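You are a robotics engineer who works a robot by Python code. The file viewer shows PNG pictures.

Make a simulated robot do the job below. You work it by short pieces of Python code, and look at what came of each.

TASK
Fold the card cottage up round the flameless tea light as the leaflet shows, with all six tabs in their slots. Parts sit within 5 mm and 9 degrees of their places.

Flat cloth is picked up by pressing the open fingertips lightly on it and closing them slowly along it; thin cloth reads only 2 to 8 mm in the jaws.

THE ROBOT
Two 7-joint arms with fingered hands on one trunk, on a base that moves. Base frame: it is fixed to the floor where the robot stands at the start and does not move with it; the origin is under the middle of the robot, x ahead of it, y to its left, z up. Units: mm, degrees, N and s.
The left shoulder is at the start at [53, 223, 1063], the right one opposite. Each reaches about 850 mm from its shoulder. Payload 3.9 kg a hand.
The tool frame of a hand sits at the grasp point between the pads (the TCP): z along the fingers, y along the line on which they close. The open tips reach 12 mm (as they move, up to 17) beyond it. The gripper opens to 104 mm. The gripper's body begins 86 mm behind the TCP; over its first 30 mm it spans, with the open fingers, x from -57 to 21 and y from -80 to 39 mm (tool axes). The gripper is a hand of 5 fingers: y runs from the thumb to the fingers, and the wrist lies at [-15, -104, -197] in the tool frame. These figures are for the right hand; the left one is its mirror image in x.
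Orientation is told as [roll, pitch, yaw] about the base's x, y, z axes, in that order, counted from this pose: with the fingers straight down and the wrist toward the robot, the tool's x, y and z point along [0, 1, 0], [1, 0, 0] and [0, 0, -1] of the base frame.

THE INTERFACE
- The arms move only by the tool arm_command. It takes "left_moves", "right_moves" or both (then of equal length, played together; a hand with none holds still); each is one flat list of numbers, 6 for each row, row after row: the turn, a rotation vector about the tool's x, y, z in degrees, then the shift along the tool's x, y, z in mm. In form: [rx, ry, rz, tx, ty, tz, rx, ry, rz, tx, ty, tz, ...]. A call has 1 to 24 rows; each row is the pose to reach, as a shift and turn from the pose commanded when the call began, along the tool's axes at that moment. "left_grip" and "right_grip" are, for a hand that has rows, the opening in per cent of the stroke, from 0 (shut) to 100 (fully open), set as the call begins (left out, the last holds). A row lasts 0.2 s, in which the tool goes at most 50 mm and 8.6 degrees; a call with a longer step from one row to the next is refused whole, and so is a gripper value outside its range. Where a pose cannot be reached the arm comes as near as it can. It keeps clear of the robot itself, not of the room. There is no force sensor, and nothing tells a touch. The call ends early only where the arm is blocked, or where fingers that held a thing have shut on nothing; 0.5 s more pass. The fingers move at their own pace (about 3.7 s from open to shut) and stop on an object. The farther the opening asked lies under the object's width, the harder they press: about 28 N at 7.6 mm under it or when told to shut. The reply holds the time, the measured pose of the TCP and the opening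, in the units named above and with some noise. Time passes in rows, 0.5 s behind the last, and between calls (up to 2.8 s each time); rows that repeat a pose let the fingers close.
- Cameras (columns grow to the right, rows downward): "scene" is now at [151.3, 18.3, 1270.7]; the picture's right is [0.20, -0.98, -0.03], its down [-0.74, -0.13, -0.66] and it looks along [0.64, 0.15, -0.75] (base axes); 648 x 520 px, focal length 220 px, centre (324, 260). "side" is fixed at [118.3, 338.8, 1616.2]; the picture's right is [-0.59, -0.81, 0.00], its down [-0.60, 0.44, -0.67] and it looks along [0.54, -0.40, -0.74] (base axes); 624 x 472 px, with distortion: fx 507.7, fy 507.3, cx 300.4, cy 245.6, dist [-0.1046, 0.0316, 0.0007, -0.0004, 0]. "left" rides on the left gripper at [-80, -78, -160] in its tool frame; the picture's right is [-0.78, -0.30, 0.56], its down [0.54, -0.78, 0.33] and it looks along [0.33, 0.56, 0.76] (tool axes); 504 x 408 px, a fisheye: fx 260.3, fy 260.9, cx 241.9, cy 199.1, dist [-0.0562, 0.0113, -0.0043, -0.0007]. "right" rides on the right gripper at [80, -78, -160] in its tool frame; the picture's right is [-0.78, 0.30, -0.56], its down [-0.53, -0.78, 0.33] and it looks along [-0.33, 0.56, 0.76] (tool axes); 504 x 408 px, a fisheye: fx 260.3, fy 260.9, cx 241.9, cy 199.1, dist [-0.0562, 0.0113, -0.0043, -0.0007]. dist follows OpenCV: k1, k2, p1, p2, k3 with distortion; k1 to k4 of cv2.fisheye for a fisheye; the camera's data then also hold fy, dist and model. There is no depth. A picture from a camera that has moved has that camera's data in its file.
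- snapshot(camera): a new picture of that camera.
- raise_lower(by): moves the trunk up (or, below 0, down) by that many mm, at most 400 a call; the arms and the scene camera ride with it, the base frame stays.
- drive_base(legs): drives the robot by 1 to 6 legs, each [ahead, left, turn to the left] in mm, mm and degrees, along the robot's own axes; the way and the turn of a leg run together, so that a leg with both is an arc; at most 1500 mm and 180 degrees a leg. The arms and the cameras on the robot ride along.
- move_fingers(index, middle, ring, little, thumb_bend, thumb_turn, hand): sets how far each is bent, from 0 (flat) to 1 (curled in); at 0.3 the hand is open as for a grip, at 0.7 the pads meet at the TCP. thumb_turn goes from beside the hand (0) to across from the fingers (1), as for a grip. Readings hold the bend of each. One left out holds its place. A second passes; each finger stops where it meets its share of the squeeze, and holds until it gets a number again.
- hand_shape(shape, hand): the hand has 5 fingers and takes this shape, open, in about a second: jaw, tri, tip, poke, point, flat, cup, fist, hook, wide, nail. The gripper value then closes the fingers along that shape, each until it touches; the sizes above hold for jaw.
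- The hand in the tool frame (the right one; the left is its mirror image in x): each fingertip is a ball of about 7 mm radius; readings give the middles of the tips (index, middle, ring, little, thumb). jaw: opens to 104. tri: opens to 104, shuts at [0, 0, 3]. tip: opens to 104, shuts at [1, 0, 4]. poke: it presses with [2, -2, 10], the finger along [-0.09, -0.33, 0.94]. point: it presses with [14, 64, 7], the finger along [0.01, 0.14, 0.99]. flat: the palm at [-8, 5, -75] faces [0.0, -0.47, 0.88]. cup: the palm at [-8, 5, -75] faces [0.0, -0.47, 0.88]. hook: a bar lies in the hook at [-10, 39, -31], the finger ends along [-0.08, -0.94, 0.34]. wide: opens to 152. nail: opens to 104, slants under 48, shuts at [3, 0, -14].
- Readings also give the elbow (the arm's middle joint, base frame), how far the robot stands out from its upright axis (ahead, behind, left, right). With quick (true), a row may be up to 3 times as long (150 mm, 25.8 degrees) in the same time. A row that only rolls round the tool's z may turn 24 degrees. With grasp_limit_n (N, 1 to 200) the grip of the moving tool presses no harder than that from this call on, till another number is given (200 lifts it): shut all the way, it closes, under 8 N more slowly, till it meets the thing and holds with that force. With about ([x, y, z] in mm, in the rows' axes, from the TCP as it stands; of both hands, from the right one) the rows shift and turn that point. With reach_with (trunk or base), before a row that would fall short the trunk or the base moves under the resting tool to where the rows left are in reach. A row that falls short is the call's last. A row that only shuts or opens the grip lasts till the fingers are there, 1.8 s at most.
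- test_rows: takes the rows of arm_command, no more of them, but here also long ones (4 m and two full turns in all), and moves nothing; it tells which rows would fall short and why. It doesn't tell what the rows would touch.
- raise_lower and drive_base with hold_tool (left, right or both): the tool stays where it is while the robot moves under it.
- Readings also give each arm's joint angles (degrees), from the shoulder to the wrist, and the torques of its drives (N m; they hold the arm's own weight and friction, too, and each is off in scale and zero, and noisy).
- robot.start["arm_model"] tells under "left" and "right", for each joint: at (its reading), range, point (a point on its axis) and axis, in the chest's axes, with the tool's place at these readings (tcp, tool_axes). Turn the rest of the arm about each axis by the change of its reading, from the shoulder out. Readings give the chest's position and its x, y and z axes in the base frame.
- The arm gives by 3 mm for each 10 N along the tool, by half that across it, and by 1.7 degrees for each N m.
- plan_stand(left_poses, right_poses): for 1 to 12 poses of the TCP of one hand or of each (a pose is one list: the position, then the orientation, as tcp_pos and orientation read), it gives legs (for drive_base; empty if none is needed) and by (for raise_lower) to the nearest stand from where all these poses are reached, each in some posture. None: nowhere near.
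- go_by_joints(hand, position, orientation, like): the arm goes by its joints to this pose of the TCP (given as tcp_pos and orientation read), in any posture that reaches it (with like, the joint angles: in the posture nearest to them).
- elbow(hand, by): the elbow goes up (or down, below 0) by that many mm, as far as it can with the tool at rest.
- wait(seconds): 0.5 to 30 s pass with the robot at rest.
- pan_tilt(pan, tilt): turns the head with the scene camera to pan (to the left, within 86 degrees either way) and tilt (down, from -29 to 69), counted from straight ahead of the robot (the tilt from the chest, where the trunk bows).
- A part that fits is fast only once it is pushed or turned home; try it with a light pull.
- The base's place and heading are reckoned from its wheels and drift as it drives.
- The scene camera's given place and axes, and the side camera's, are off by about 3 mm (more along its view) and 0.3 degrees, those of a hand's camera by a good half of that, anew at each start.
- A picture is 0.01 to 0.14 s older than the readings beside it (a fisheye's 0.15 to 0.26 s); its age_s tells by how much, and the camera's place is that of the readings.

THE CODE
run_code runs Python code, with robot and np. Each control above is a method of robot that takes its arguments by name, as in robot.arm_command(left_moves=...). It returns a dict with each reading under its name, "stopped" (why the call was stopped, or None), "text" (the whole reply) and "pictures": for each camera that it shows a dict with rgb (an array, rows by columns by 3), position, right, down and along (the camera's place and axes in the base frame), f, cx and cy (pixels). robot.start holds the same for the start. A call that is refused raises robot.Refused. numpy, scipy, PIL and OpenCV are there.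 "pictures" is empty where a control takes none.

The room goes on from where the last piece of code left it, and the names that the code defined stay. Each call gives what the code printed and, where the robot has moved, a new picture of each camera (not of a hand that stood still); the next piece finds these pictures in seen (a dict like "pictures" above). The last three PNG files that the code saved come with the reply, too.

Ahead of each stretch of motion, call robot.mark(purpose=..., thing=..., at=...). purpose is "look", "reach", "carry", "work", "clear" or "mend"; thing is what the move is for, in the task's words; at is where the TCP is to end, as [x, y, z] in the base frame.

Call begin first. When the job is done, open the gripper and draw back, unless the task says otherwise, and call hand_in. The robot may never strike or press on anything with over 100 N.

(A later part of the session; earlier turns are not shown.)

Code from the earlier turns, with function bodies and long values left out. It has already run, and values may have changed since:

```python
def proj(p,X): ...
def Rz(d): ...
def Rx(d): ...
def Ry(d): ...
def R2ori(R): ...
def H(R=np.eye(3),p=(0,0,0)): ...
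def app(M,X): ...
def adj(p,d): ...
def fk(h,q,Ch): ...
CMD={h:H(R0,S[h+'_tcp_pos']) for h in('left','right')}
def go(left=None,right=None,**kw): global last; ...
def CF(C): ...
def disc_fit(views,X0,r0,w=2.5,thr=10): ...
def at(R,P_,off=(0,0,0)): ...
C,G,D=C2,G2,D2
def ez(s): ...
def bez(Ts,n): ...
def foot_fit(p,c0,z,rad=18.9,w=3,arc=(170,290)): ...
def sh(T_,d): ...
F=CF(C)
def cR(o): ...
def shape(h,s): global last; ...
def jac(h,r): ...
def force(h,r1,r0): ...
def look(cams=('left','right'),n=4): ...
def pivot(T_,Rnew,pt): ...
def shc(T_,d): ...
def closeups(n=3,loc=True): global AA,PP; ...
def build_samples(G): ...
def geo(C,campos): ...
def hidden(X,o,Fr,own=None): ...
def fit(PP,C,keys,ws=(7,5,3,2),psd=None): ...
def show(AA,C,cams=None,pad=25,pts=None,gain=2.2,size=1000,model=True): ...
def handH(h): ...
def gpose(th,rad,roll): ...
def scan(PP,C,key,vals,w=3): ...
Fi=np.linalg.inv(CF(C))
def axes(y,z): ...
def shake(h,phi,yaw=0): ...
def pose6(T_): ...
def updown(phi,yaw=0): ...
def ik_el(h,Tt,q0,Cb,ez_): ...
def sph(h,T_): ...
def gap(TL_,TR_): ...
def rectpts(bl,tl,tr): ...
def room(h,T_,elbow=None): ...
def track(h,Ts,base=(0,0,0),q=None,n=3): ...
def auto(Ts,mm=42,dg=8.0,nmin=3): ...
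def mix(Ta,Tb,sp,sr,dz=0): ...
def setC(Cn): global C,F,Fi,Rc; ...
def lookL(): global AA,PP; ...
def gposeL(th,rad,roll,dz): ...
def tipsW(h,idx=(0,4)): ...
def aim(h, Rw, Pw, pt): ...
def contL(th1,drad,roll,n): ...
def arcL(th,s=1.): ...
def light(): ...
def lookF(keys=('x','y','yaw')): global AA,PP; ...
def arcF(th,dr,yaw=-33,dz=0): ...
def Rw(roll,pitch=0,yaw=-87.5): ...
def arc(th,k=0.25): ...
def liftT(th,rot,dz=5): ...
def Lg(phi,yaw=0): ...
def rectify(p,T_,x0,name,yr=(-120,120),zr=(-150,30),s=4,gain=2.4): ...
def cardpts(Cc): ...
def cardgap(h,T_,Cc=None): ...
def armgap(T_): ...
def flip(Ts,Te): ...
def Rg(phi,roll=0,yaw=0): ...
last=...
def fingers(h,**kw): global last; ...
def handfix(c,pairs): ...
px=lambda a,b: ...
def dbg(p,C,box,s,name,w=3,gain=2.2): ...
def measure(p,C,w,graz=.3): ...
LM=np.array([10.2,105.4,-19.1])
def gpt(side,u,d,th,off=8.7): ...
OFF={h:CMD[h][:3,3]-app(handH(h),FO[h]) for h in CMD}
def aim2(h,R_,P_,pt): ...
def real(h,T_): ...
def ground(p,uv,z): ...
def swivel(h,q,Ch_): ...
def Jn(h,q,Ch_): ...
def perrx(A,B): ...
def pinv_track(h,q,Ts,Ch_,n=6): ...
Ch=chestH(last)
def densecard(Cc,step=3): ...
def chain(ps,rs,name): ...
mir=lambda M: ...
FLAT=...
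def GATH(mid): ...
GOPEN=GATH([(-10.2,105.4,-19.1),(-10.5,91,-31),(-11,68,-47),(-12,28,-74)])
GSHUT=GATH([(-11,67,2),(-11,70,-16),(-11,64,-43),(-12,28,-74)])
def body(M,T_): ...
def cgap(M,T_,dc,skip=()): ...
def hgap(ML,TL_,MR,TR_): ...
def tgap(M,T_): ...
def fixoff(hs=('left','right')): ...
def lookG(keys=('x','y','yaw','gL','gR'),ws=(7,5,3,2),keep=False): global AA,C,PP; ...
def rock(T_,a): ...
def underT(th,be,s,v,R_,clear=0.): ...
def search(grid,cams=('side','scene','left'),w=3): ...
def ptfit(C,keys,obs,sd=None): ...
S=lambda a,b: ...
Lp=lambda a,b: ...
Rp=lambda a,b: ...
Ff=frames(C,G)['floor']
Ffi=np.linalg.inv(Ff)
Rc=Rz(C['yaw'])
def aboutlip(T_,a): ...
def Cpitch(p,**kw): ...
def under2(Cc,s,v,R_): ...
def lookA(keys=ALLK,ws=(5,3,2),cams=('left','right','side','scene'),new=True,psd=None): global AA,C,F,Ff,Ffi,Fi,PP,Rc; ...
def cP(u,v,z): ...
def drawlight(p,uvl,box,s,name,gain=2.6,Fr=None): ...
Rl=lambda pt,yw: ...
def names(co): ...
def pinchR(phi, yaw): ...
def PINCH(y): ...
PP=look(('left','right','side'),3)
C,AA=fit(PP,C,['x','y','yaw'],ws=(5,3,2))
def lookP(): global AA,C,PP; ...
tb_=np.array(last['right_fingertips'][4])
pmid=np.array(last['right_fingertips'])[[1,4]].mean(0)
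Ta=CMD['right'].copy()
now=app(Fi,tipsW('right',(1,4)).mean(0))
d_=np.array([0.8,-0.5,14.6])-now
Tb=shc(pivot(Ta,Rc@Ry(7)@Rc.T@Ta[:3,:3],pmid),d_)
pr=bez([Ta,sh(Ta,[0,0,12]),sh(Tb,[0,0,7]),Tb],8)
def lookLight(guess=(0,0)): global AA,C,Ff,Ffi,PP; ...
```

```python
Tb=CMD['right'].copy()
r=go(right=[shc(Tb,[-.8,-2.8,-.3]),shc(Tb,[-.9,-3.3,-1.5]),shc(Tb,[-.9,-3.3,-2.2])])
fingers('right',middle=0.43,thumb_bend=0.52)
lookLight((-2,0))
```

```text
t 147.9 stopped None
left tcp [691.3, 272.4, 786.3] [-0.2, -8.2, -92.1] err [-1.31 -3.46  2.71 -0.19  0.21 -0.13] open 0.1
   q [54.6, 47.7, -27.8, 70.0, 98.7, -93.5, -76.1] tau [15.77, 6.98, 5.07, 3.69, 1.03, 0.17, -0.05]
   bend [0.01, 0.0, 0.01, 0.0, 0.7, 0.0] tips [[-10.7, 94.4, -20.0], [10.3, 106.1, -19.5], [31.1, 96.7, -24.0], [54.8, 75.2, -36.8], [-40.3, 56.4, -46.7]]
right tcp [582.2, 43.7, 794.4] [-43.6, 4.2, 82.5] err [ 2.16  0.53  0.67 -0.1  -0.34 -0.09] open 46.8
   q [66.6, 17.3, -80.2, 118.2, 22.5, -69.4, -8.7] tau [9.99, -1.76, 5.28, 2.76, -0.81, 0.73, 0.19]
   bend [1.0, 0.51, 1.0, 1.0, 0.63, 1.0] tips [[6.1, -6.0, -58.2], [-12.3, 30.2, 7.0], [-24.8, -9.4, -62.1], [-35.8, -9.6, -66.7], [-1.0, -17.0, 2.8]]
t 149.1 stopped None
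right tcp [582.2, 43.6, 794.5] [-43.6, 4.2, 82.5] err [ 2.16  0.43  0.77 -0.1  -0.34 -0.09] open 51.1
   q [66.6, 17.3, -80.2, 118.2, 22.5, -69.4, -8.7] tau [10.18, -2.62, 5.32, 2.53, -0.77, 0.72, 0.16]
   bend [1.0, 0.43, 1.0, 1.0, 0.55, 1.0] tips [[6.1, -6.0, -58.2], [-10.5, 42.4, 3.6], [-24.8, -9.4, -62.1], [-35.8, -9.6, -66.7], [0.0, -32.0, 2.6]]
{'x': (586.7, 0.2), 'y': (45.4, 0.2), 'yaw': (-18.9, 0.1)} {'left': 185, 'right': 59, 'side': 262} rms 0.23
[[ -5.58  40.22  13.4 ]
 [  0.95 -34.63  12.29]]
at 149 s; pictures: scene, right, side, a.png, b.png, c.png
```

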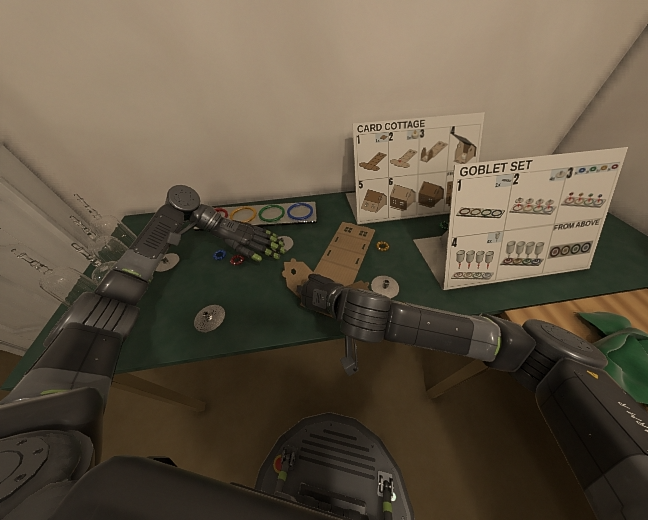

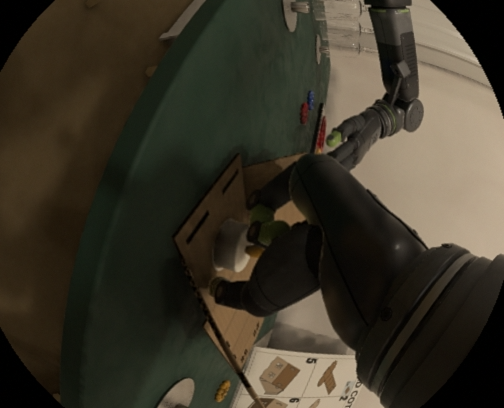

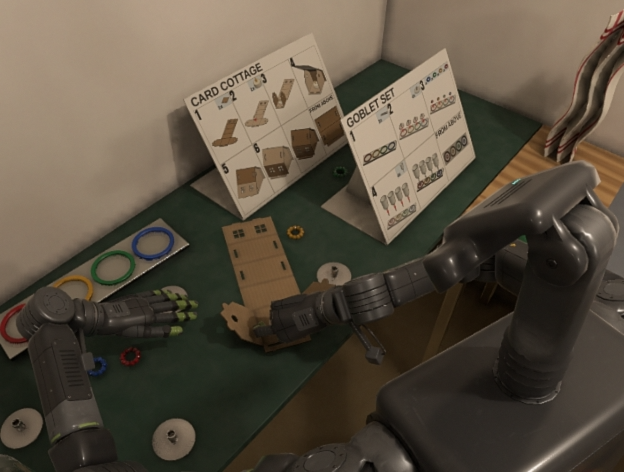

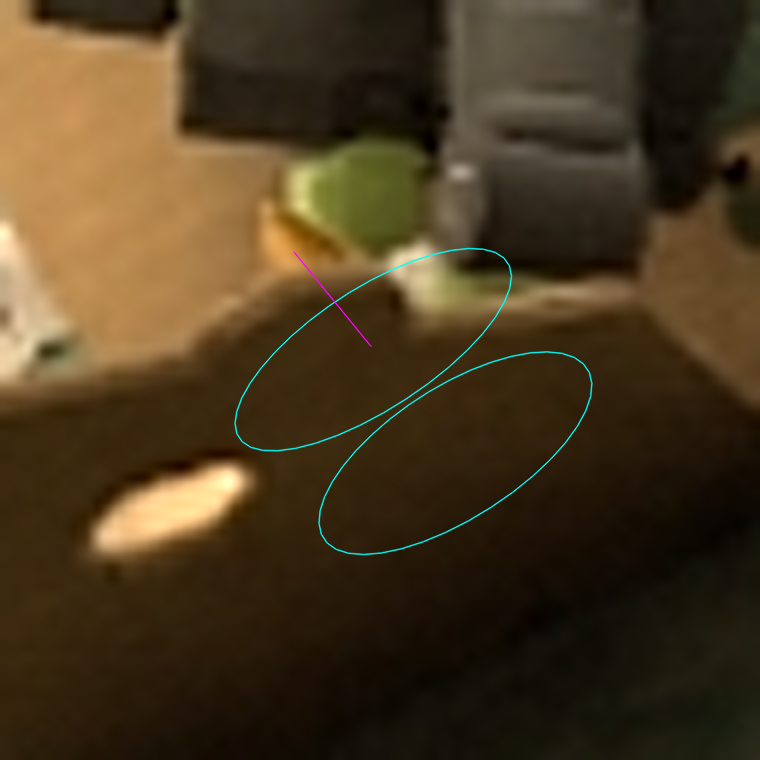

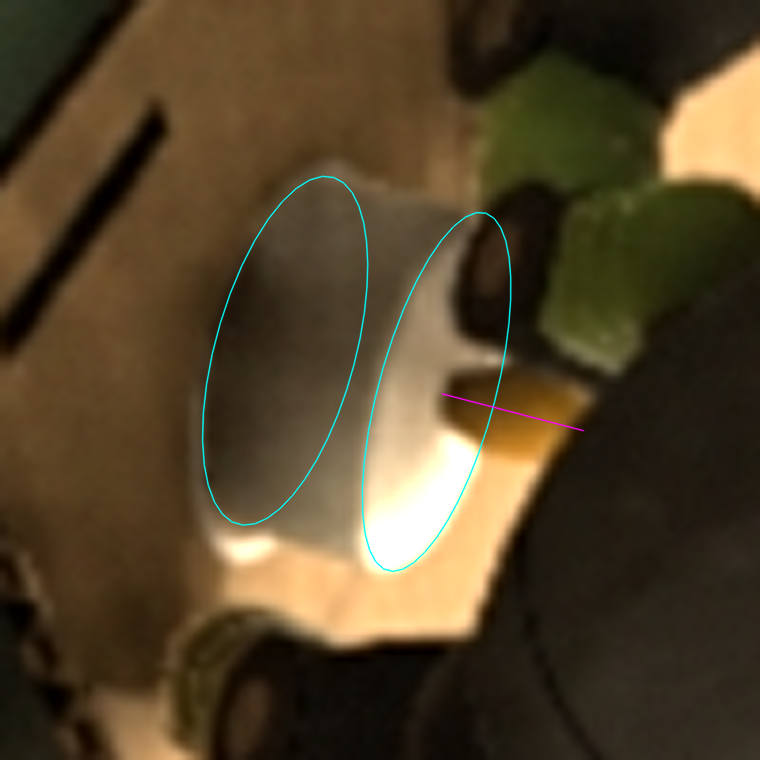

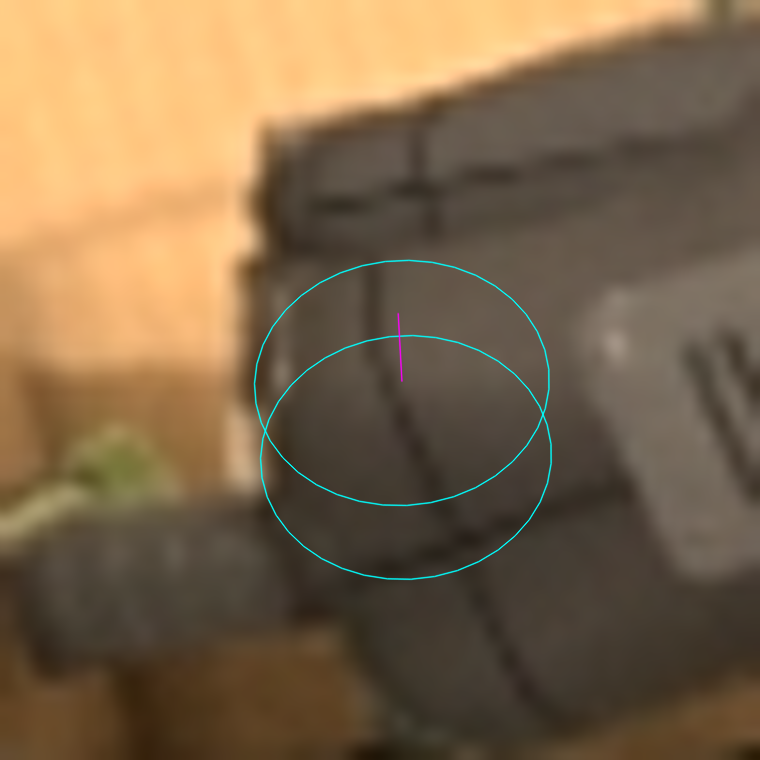

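```python
fixoff(); print(OFF); C.update(gL=49.5,gR=51); dc=densecard(C)
Ra=Rg(11,-3,10); THB=np.array([-.5,-40.2,3.2])
Rpre=aim2('right',Ra,gpt(-1,-19,49,50,15.5),THB); RLg=cR([0,-8,-80]); Lpre=aim2('left',RLg,gpt(1,16,48,50,14),LM)
Rout=aim2('right',Rg(24,-4,14),cP(-66,-58,42),THB); Ta=CMD['right'].copy()
p1=bez([Ta,shc(Ta,[-30,0,14]),shc(mix(Ta,Rout,0,.6),[-62,0,26]),Rout],7)
fl_=np.array([cP(-2,0,z) for z in(22,28,34)])
for T_ in p1:
    a,ra,nm=body(PINCH(37),real('right',T_)); print(cgap(PINCH(37),real('right',T_),dc),int((np.linalg.norm(a[:,None]-fl_[None],axis=2)-ra[:,None]-4).min()))
print('open',cgap(GOPEN,real('right',Rout),dc),cgap(GSHUT,real('right',Rout),dc))
pl=bez([CMD['left'],aim2('left',RLg,cP(22,135,30),LM),Lpre],8)
pr=bez([Rout,aim2('right',Ra,cP(-70,-90,32),THB),aim2('right',Ra,cP(-58,-93,27),THB),Rpre],8)
for a,b in zip(pl,pr):
    a,b=real('left',a),real('right',b); print(cgap(FLAT,a,dc),tgap(FLAT,a),'|',cgap(GOPEN,b,dc),tgap(GOPEN,b),hgap(FLAT,a,GOPEN,b))
for h,p_ in(('left',pl),('right',p1+pr)):
    for q in pinv_track(h,last[h+'_joint angles'],p_,Ch,2)[::-4]: print(q.round(),fk(h,q,Ch)[1][3].round())
```

```text
{'left': array([ 4.79,  2.62, -8.05]), 'right': array([ 1.22, -1.17, -3.69])}
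(5.6, 'thumb0', 'gR') 13
(9.4, 'thumb0', 'gR') 28
(12.6, 'thumb0', 'gR') 39
(16.7, 'thumb0', 'gR') 45
(20.8, 'thumb0', 'gR') 48
(21.3, 'thumb0', 'gR') 46
(20.8, 'thumb0', 'gR') 45
open (19.9, 'thumb0', 'gR') (19.3, 'mid0', 'gL')
(52.5, 'idx0', 'gL') (31, 'idx0', 31, 'lit0') | (17.0, 'thumb0', 'gR') (28, 'idx1', 156, 'thumb0') (106, 'thumb0', 'mid0')
(46.7, 'mid0', 'gL') (29, 'idx0', 38, 'lit0') | (15.1, 'thumb0', 'gR') (23, 'idx1', 151, 'thumb0') (102, 'idx0', 'mid0')
(38.7, 'mid0', 'gL') (26, 'idx0', 47, 'lit0') | (13.0, 'mid0', 'gL') (18, 'idx1', 145, 'thumb0') (91, 'idx0', 'mid0')
(31.0, 'mid0', 'gL') (24, 'idx0', 58, 'lit0') | (7.6, 'mid0', 'gL') (15, 'idx1', 136, 'thumb0') (76, 'idx0', 'mid0')
(22.4, 'mid0', 'gL') (23, 'idx0', 68, 'lit0') | (3.5, 'mid0', 'gL') (13, 'idx1', 126, 'thumb0') (57, 'idx0', 'mid0')
(14.0, 'mid0', 'gL') (22, 'idx0', 76, 'lit0') | (2.7, 'mid0', 'gL') (12, 'idx1', 115, 'thumb0') (38, 'idx0', 'mid0')
(7.5, 'mid0', 'gL') (21, 'idx0', 81, 'lit0') | (0.8, 'thumb1', 'gR') (12, 'idx1', 107, 'thumb0') (25, 'idx0', 'mid0')
(4.9, 'mid0', 'gL') (21, 'idx0', 83, 'lit0') | (-1.5, 'thumb1', 'gR') (12, 'idx1', 103, 'thumb0') (19, 'idx0', 'mid0')
[ 47.  49. -28.  84. 100. -91. -73.] [391. 443. 898.]
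[ 50.  49. -28.  76. 100. -93. -77.] [399. 443. 907.]
[  65.   10. -106.  119.  -29.  -98.    6.] [ 415. -290.  879.]
[  63.    7. -107.  122.  -31. -104.    4.] [ 410. -271.  866.]
[  62.    4.  -98.  124.  -17. -101.    2.] [ 414. -253.  866.]
[ 64.  12. -85. 124.   8. -83.  -2.] [ 415. -297.  882.]
at 149 s; pictures: none, as the robot has not moved
```

```python
Ra=Rg(11,-3,19); Rpre=aim2('right',Ra,gpt(-1,-19,49,50,15),THB)
Rout=aim2('right',Rg(24,-4,22),cP(-64,-62,42),THB)
p1=bez([Ta,shc(Ta,[-30,0,14]),shc(mix(Ta,Rout,0,.6),[-62,0,26]),Rout],7)
pr=bez([Rout,aim2('right',Ra,cP(-66,-90,32),THB),aim2('right',Ra,cP(-56,-93,27),THB),Rpre],7); pl=bez([CMD['left'],aim2('left',RLg,cP(22,135,30),LM),Lpre],7)
print([cgap(PINCH(37),real('right',b),dc)[0] for b in p1],[cgap(GOPEN,real('right',b),dc)[0] for b in pr])
for q in pinv_track('right',last['right_joint angles'],p1+pr,Ch,2)[::-4]: print(q.round(),fk('right',q,Ch)[1][3].round())
robot.mark(purpose="reach",thing="both gables of the card cottage",at=[float(x) for x in Rpre[:3,3]])
r=go(right=p1)
fingers('right',middle=0.0,thumb_bend=0.44)
r=go(left=pl+pl[-1:],right=pr)
lookA(('x','y','yaw','gL','gR'))
u=proj(AA['side'],cP(0,0,12)); x_,e=disc_fit([AA['side'],AA['scene']],cP(-2,0,17.8),18.3); print('light',app(Fi,x_[:3]),x_[3],e)
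```

```text
[5.6, 9.3, 12.4, 15.2, 18.2, 18.3, 17.7] [13.8, 12.4, 11.2, 8.9, 7.8, 3.0, 1.3]
[  64.   17. -105.  124.  -32.  -87.    3.] [ 401. -324.  876.]
[  61.   13. -106.  128.  -32.  -93.    1.] [ 397. -304.  861.]
[ 62.  10. -96. 129. -15. -92.  -2.] [ 407. -286.  866.]
[ 66.  15. -82. 122.  17. -75.  -6.] [ 414. -317.  890.]
t 151.0 stopped None
left tcp [691.3, 272.3, 786.3] [-0.2, -8.2, -92.1] err [-1.31 -3.56  2.71 -0.19  0.21 -0.13] open 0.1
   q [54.7, 47.6, -27.8, 69.9, 98.6, -93.5, -76.1] tau [15.55, 6.87, 4.97, 3.76, 1.01, 0.18, -0.06]
   bend [0.01, 0.0, 0.01, 0.0, 0.7, 0.0] tips [[-11.0, 92.9, -20.5], [10.3, 106.1, -19.5], [31.1, 96.7, -24.0], [54.8, 75.2, -36.8], [-40.3, 56.4, -46.7]]
right tcp [515.2, 44.9, 821.8] [-67.4, 3.5, 73.9] err [-0.01 -0.89 -0.2   0.24 -0.18 -0.27] open 51.1
   q [62.1, 9.9, -97.3, 129.4, -16.9, -92.7, -1.1] tau [7.73, -3.06, 4.33, 3.36, -1.14, 0.48, 0.24]
   bend [1.0, 0.43, 1.0, 1.0, 0.55, 1.0] tips [[6.1, -6.0, -58.2], [-10.5, 42.4, 3.6], [-24.8, -9.4, -62.1], [-35.8, -9.6, -66.7], [0.1, -30.9, 2.5]]
t 152.2 stopped None
right tcp [515.3, 44.8, 821.8] [-67.4, 3.5, 73.9] err [ 0.09 -0.99 -0.2   0.24 -0.18 -0.27] open 55.8
   q [62.1, 9.9, -97.3, 129.4, -16.8, -92.7, -1.1] tau [7.82, -3.35, 4.35, 2.95, -1.09, 0.42, 0.18]
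   bend [1.0, 0.11, 1.0, 1.0, 0.45, 0.99] tips [[6.1, -6.0, -58.2], [-10.7, 92.6, -10.0], [-24.8, -9.4, -62.1], [-35.8, -9.6, -66.7], [-0.1, -42.0, 2.4]]
t 154.2 stopped None
left tcp [639.4, 225.4, 775.4] [0.1, -8.1, -98.7] err [-0.63 -0.66  3.69 -0.11 -0.08  0.21] open 0.1
   q [47.3, 49.2, -28.6, 85.0, 100.5, -89.8, -72.1] tau [13.81, 6.91, 5.51, 3.44, 0.96, 0.29, -0.03]
   bend [0.01, 0.0, 0.01, 0.0, 0.7, 0.0] tips [[-11.0, 92.9, -20.5], [10.3, 106.1, -19.5], [31.1, 96.7, -24.0], [54.8, 75.2, -36.8], [-40.3, 56.4, -46.7]]
right tcp [552.2, 7.0, 808.5] [-79.8, 3.0, 71.2] err [ 0.62  0.05  0.65 -0.1   0.21 -0.  ] open 55.8
   q [64.0, 16.6, -105.1, 124.4, -31.4, -87.1, 3.2] tau [8.5, -1.88, 4.59, 3.27, -1.16, 0.16, 0.21]
   bend [1.0, 0.0, 1.0, 1.0, 0.44, 0.99] tips [[6.1, -6.0, -58.2], [-10.4, 106.3, -19.3], [-24.8, -9.4, -62.1], [-35.8, -9.6, -66.7], [-0.1, -42.0, 2.4]]
{'x': (586.6, 0.3), 'y': (45.5, 0.2), 'yaw': (-18.9, 0.1), 'gL': (49.7, 0.2), 'gR': (49.7, 0.2)} {'left': 104, 'right': 43, 'side': 264, 'scene': 260} rms 0.2
left [ 0.6 -6.3  5.2 -0.2 -0.1  0.1] idx/mid/thumb in floor [[-5.7, 95.0, 26.6], [17.6, 85.8, 27.5], [-41.6, 129.1, 47.2]]
right [ 0.9  2.4  6.2 -0.2  0.1 -0.1] idx/mid/thumb in floor [[-80.6, -53.7, 29.9], [-39.5, 58.9, 33.5], [-19.9, -89.9, 27.3]]
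light [-3.32 -1.37 18.88] 18.550043773849524 0.12493421247228063
at 154 s; pictures: scene, right, left, side, a.png, b.png, c.png
```

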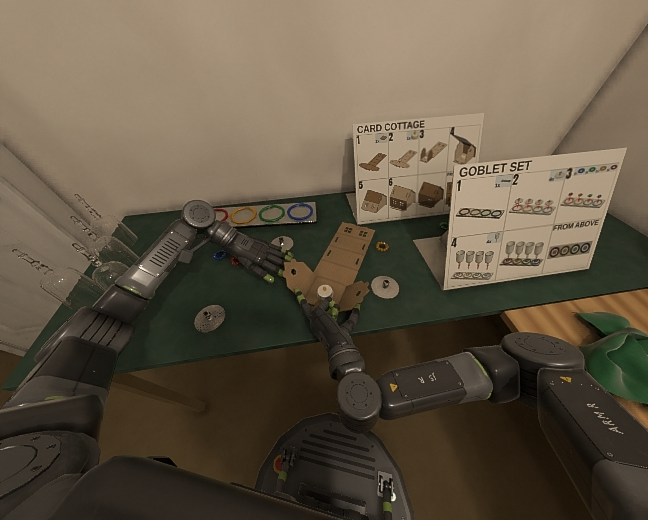

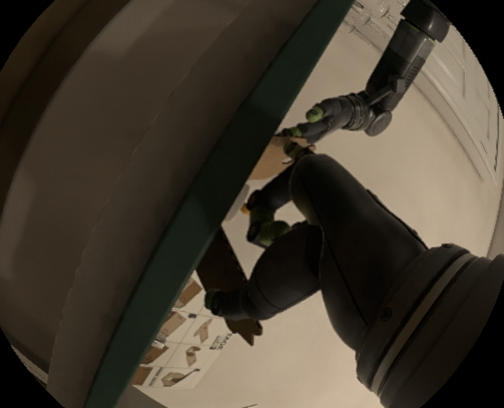

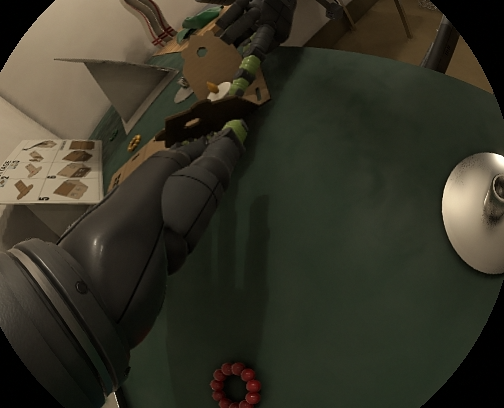

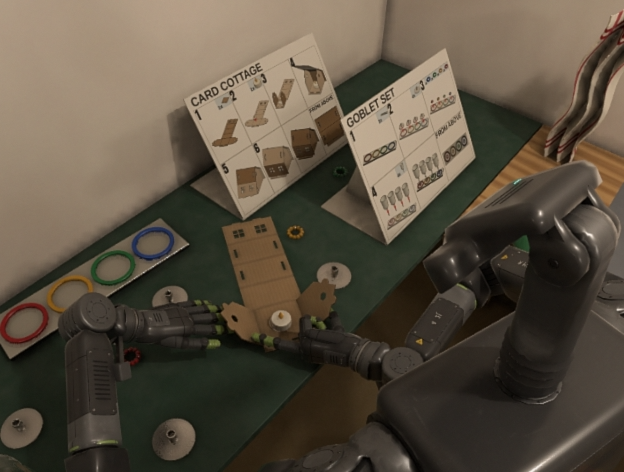

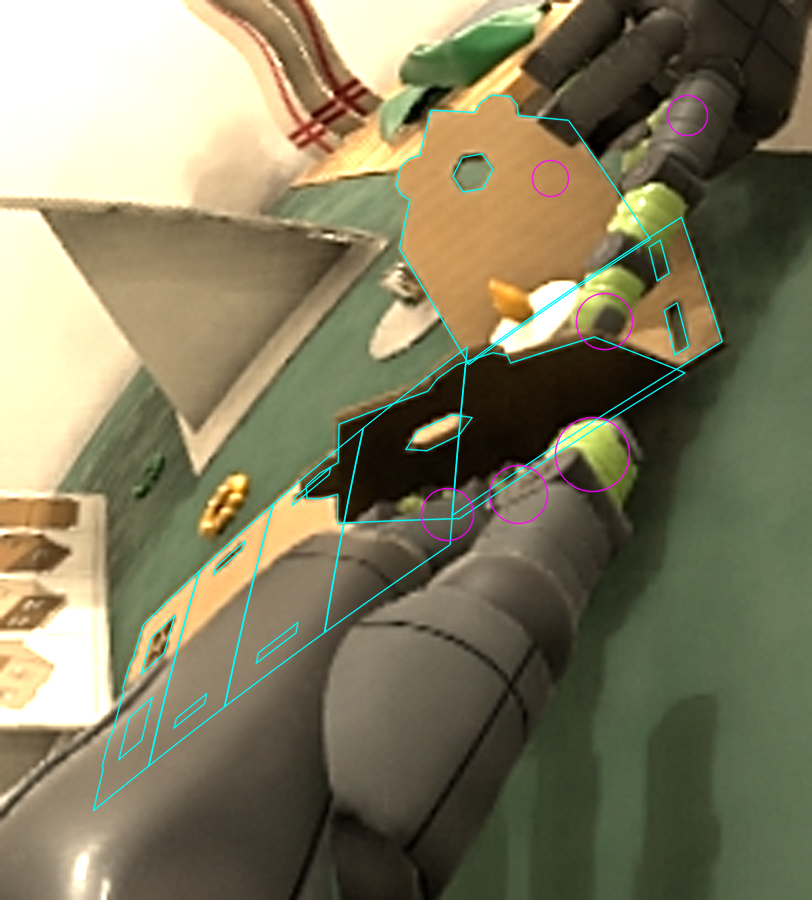

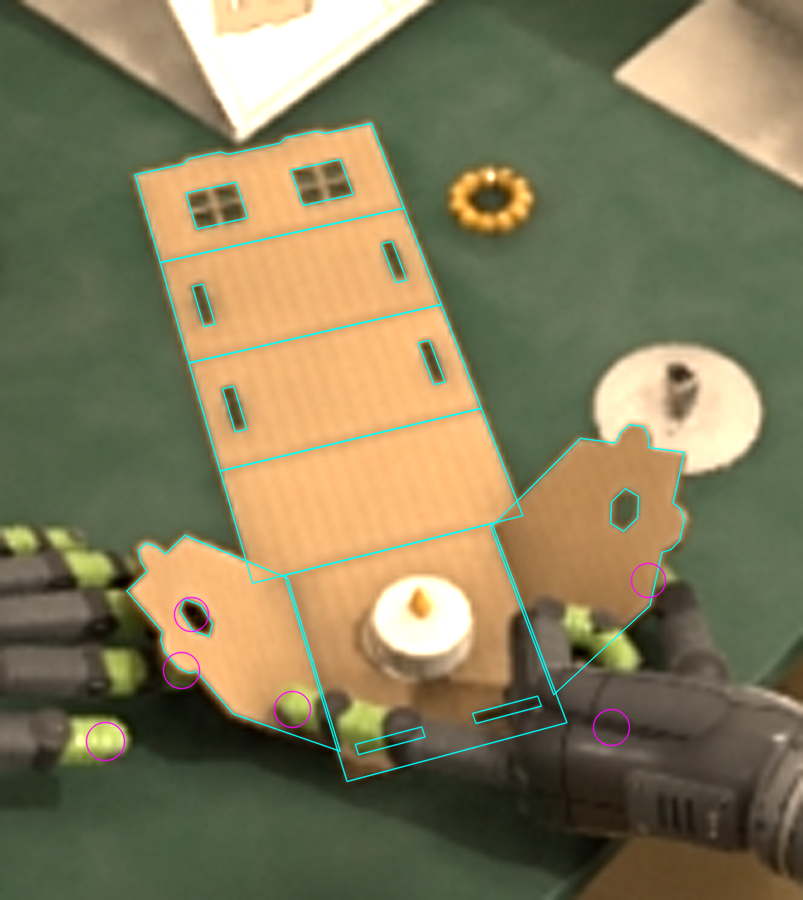

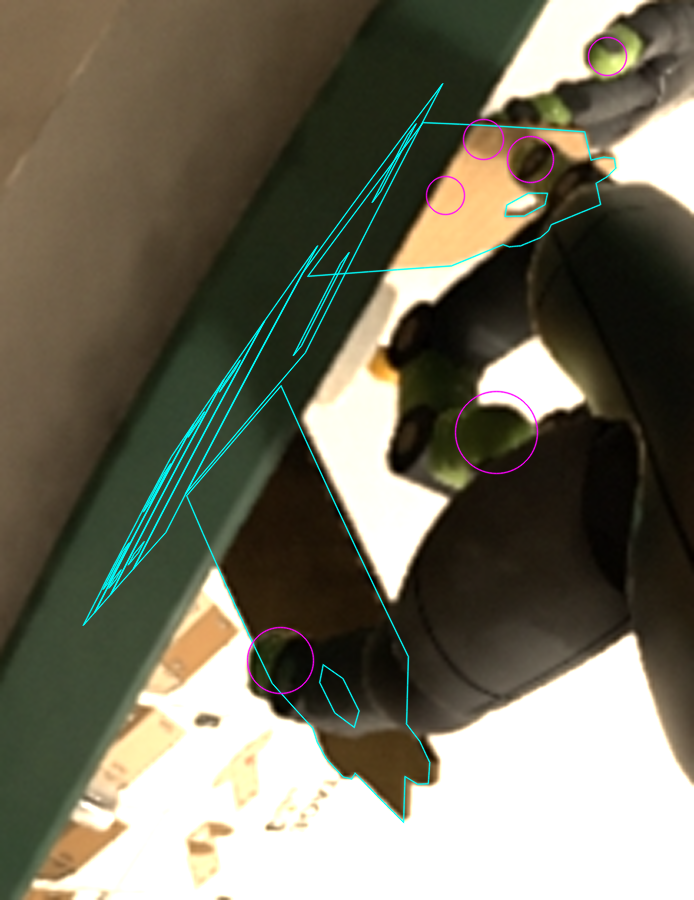

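```python
def Rg(phi,roll=0,yaw=0): return Rc@Rz(yaw)@Rx(roll)@Rc.T@updown(phi)
fixoff(); print(OFF); THB=np.array([-.1,-42,2.4])
pv=cP(-19,-44,0); spin=lambda T_,a:H(Rz(a),pv)@H(np.eye(3),-pv)@T_
pl=[];pr=[]; Ta=CMD['right'].copy()
for yw,o in((4,14.5),(10,12)):
    pr.append(aim2('right',Rg(11,-3,yw),gpt(-1,-19.5,49,50,o),THB)); pl.append(aim2('left',RLg,gpt(1,16,48,50,o),LM))
for s in [0,.12,.28,.46,.64,.8,.92,1]:
    a=14*s**1.2; Rr=at(Rg(11+s,-3-2.6*s,13-12.5*s**1.3),gpt(-1,-19+s,49-7*s,50+40*s),THB); Ll=at(cR([0,-8,-80-10*s]),gpt(1,16,48-9*s,50+39*s,9.5),LM)
    d_=densecard(dict(C,gL=50+37*s,gR=50+38*s)); print(s,cgap(GOPEN,Rr,d_,('thumb0','thumb1')),hgap(FLAT,Ll,GOPEN,Rr))
    pr.append(sh(spin(Rr,a),OFF['right'])); pl.append(sh(spin(Ll,a),OFF['left']))
print(R2ori(pr[0][:3,:3]),R2ori(pr[-1][:3,:3]),R2ori(pl[-1][:3,:3]))
for h,p_ in(('left',pl),('right',pr)):
    for q in pinv_track(h,last[h+'_joint angles'],p_,Ch,2)[::-4]: print(q.round(),fk(h,q,Ch)[1][3].round())
```

```text
{'left': array([ 3.47,  2.56, -6.93]), 'right': array([ 1.54, -0.38, -3.18])}
0 (8.5, 'thumb2', 'gR') (56, 'idx0', 'mid0')
0.12 (8.4, 'thumb2', 'gR') (52, 'idx0', 'mid0')
0.28 (8.2, 'thumb2', 'gR') (44, 'thumb0', 'mid0')
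0.46 (8.0, 'thumb2', 'gR') (33, 'thumb0', 'mid0')
0.64 (7.7, 'thumb2', 'gR') (23, 'thumb0', 'mid0')
0.8 (7.3, 'thumb2', 'gR') (14, 'thumb0', 'mid0')
0.92 (7.0, 'thumb2', 'gR') (8, 'thumb0', 'mid0')
1 (6.7, 'thumb2', 'gR') (5, 'thumb0', 'mid0')
[-79.     3.    75.11] [-78.     5.6   85.61] [  0.    -8.   -94.89]
[ 40.  54. -26.  98. 101. -83. -63.] [359. 469. 902.]
[ 45.  51. -28.  90. 101. -88. -68.] [380. 454. 901.]
[ 47.  49. -29.  85. 100. -90. -72.] [390. 446. 901.]
[  72.   18. -106.  126.  -22.  -72.    2.] [ 421. -337.  915.]
[  71.   21. -107.  128.  -26.  -72.    4.] [ 412. -352.  912.]
[  68.   22. -107.  128.  -30.  -76.    5.] [ 402. -354.  898.]
at 154 s; pictures: none, as the robot has not moved
```

```python
pl=pl[:2]
for s in [0,.12,.28,.46,.64,.8,.92,1]:
    pl.append(sh(spin(at(cR([0,-8,-80-14*s]),gpt(1,16+1.5*s,48-9*s,50+39*s,9.5),LM),14*s**1.2),OFF['left']))
robot.mark(purpose="work",thing="both gables of the card cottage",at=[float(x) for x in pr[-1][:3,3]])
r=go(left=pl,right=pr)
PP=look(('side','scene'),3)
C.update(gL=84,gR=85); Cb_=dict(C); best=[]
for a in np.arange(4,15,1.):
    for dx in(-3,0,3,6):
        for dy in(-4,-2,0,2):
            o=spin(F,a)[:3,3]+[dx,dy,0]; C2=dict(C,x=o[0],y=o[1],yaw=Cb_['yaw']+a); best.append((int(measure(adj(PP['side'],D['side']),C2,2)[2].sum()),len(best),C2))
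C=max(best)[2]
lookA(('x','y','yaw','gL','gR','roll','z'),psd={'z':1.5})
```

```text
t 156.7 stopped None
left tcp [606.0, 207.3, 787.2] [0.0, -8.2, -99.0] err [-2.3  -2.22  3.31 -0.2   0.03 -0.11] open 0.1
   q [43.1, 52.0, -26.9, 95.2, 101.8, -87.3, -66.0] tau [13.71, 6.72, 5.42, 3.1, 1.12, 0.24, -0.1]
   bend [0.02, 0.01, 0.01, 0.0, 0.7, 0.0] tips [[-12.6, 93.1, -20.1], [11.1, 105.0, -19.0], [31.1, 96.7, -24.0], [54.8, 75.2, -36.8], [-40.3, 56.4, -46.7]]
right tcp [559.1, 41.9, 822.1] [-78.1, 5.4, 85.3] err [ 2.07 -0.65  1.41  0.19 -0.12 -0.3 ] open 56.4
   q [71.7, 18.4, -105.6, 126.0, -22.5, -72.7, 1.9] tau [9.28, -1.88, 5.2, 2.67, -1.19, 0.36, 0.21]
   bend [1.0, 0.0, 1.0, 1.0, 0.44, 0.99] tips [[6.1, -6.0, -58.2], [-10.4, 106.3, -19.3], [-24.8, -9.4, -62.1], [-35.8, -9.6, -66.7], [-0.5, -42.8, 3.0]]
{'x': (581.9, 0.6), 'y': (49.0, 0.4), 'yaw': (-9.9, 0.1), 'gL': (84.0, 0.4), 'gR': (87.7, 0.9), 'roll': (-0.3, 0.2), 'z': (785.1, 0.6)} {'left': 69, 'right': 20, 'side': 145, 'scene': 210} rms 0.23
left [ 0.2 -5.8  5.2 -0.2 -0.1 -0.3] idx/mid/thumb in floor [[-16.7, 70.3, 39.2], [7.2, 58.6, 39.8], [-44.9, 109.9, 60.5]]
right [-0.1  2.4  5.1  0.2 -0.3 -0.3] idx/mid/thumb in floor [[-82.9, -22.2, 44.1], [-51.8, 93.7, 42.5], [-18.6, -53.7, 41.4]]
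at 157 s; pictures: scene, right, left, side, a.png, b.png, c.png
```

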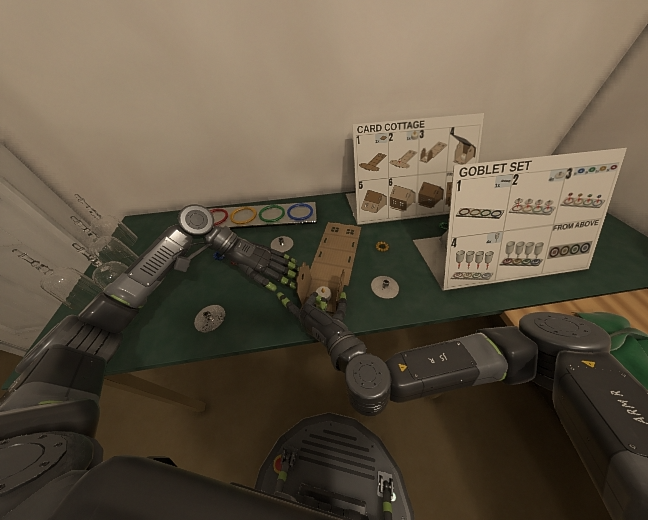

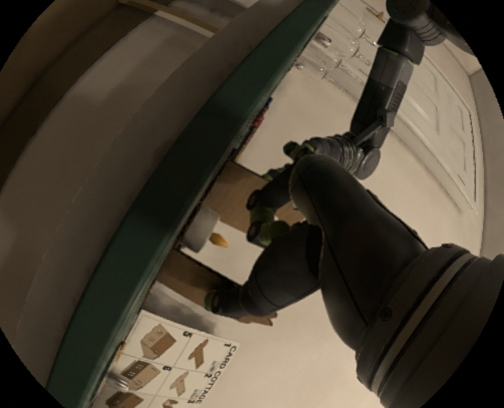

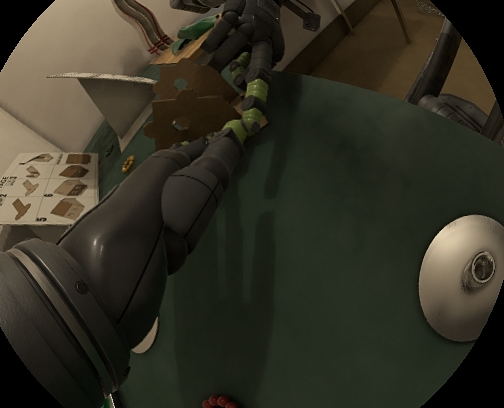

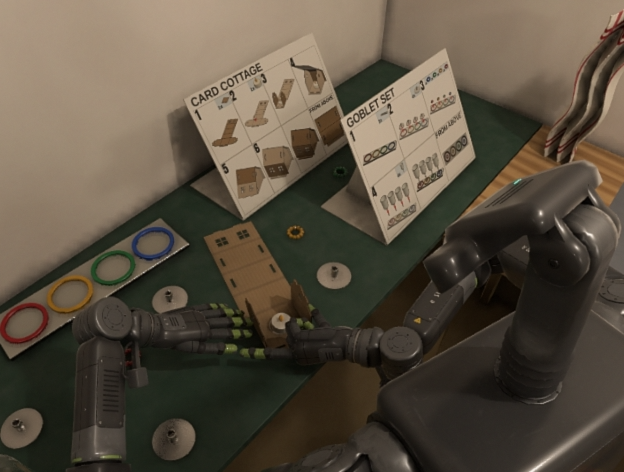

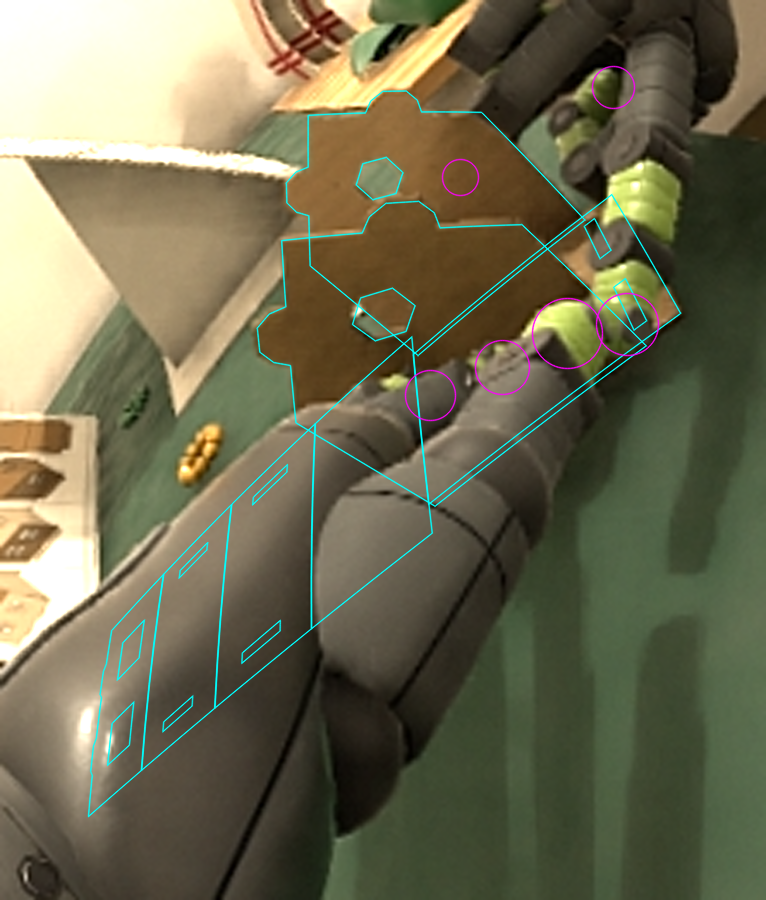

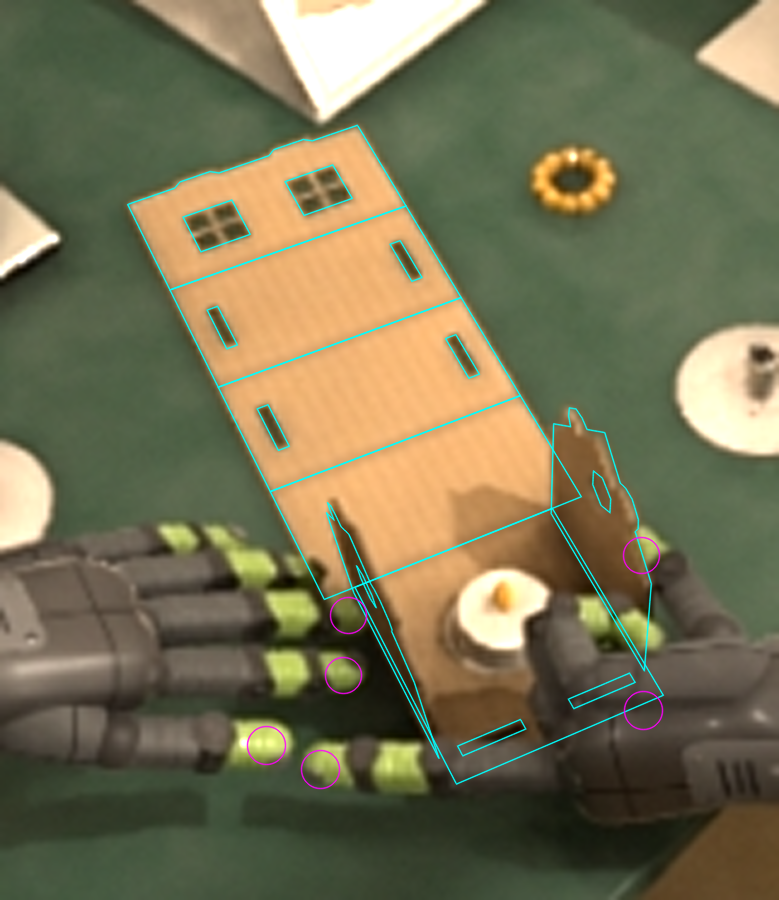

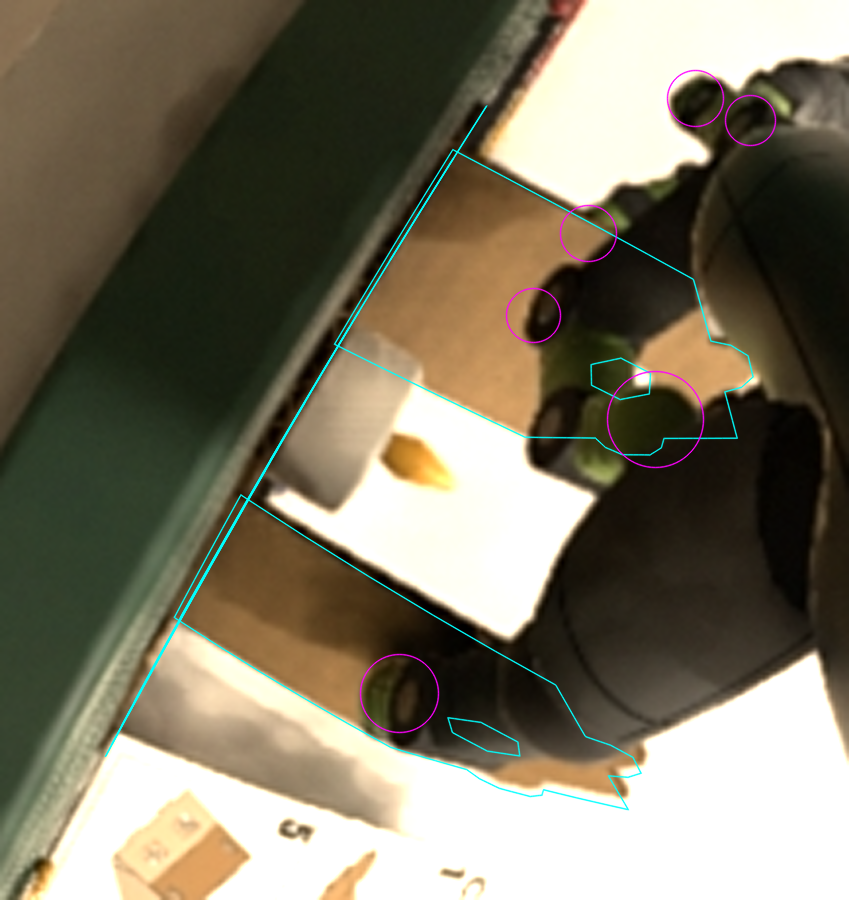

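```python
Ta=CMD['left'].copy()
r=go(left=[pivot(Ta,Rc@Rz(-6.5)@Ry(5)@Rc.T@Ta[:3,:3],LM)])
fingers('right',middle=0.272,index=0.80)
C.update(gL=88,gR=89,yaw=-11.5)
lookA(('x','y','yaw','gL','gR','roll','z'),psd={'z':1.5},ws=(7,5,3,2))
```

```text
t 158.1 stopped None
left tcp [616.2, 207.0, 786.3] [-5.2, -8.0, -104.6] err [-0.85 -2.04  1.24 -0.08  0.18  0.08] open 0.1
   q [50.6, 47.1, -31.4, 85.7, 102.4, -96.7, -69.2] tau [14.29, 6.33, 5.63, 3.78, 1.19, 0.3, -0.04]
   bend [0.01, 0.0, 0.01, 0.0, 0.7, 0.0] tips [[-10.5, 94.5, -21.3], [11.3, 104.9, -18.4], [31.1, 96.7, -24.0], [54.8, 75.2, -36.8], [-40.3, 56.4, -46.7]]
right tcp [557.3, 42.4, 820.6] [-78.1, 5.4, 85.3] err [ 0.27 -0.15 -0.09  0.19 -0.12 -0.3 ] open 56.3
   q [71.7, 18.4, -105.6, 126.1, -22.5, -72.8, 1.9] tau [9.16, -2.72, 4.86, 3.05, -1.07, 0.27, 0.14]
   bend [1.0, 0.0, 1.0, 1.0, 0.41, 0.99] tips [[6.1, -6.0, -58.2], [-10.4, 106.3, -19.3], [-24.8, -9.4, -62.1], [-35.8, -9.6, -66.7], [0.0, -41.9, 4.0]]
t 159.7 stopped None
right tcp [557.6, 42.0, 822.3] [-78.1, 5.4, 85.3] err [ 0.57 -0.55  1.61  0.19 -0.12 -0.3 ] open 38.6
   q [71.6, 18.4, -105.6, 126.1, -22.5, -72.8, 1.9] tau [9.06, -2.3, 5.06, 2.8, -1.07, 0.28, 0.16]
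   bend [0.91, 0.22, 1.0, 1.0, 0.43, 1.0] tips [[5.0, -14.2, -42.1], [-10.7, 73.5, 2.9], [-24.8, -9.4, -62.1], [-35.8, -9.6, -66.7], [-0.9, -42.2, 2.1]]
{'x': (583.9, 0.6), 'y': (48.9, 0.4), 'yaw': (-12.5, 0.1), 'gL': (82.6, 0.4), 'gR': (94.4, 0.3), 'roll': (5.0, 0.2), 'z': (789.7, 0.6)} {'left': 69, 'right': 35, 'side': 148, 'scene': 194} rms 0.23
left [ 1.3 -7.3  4.3 -0.2  0.   0.2] idx/mid/thumb in floor [[-16.7, 75.1, 29.3], [6.1, 56.8, 38.3], [-41.4, 117.2, 49.4]]
right [-0.3  2.4  3.9  0.1 -0.3 -0.4] idx/mid/thumb in floor [[-67.1, -28.7, 39.7], [-31.9, 64.1, 29.4], [-19.3, -50.7, 41.1]]
at 160 s; pictures: scene, right, left, side, a.png, b.png, c.png
```

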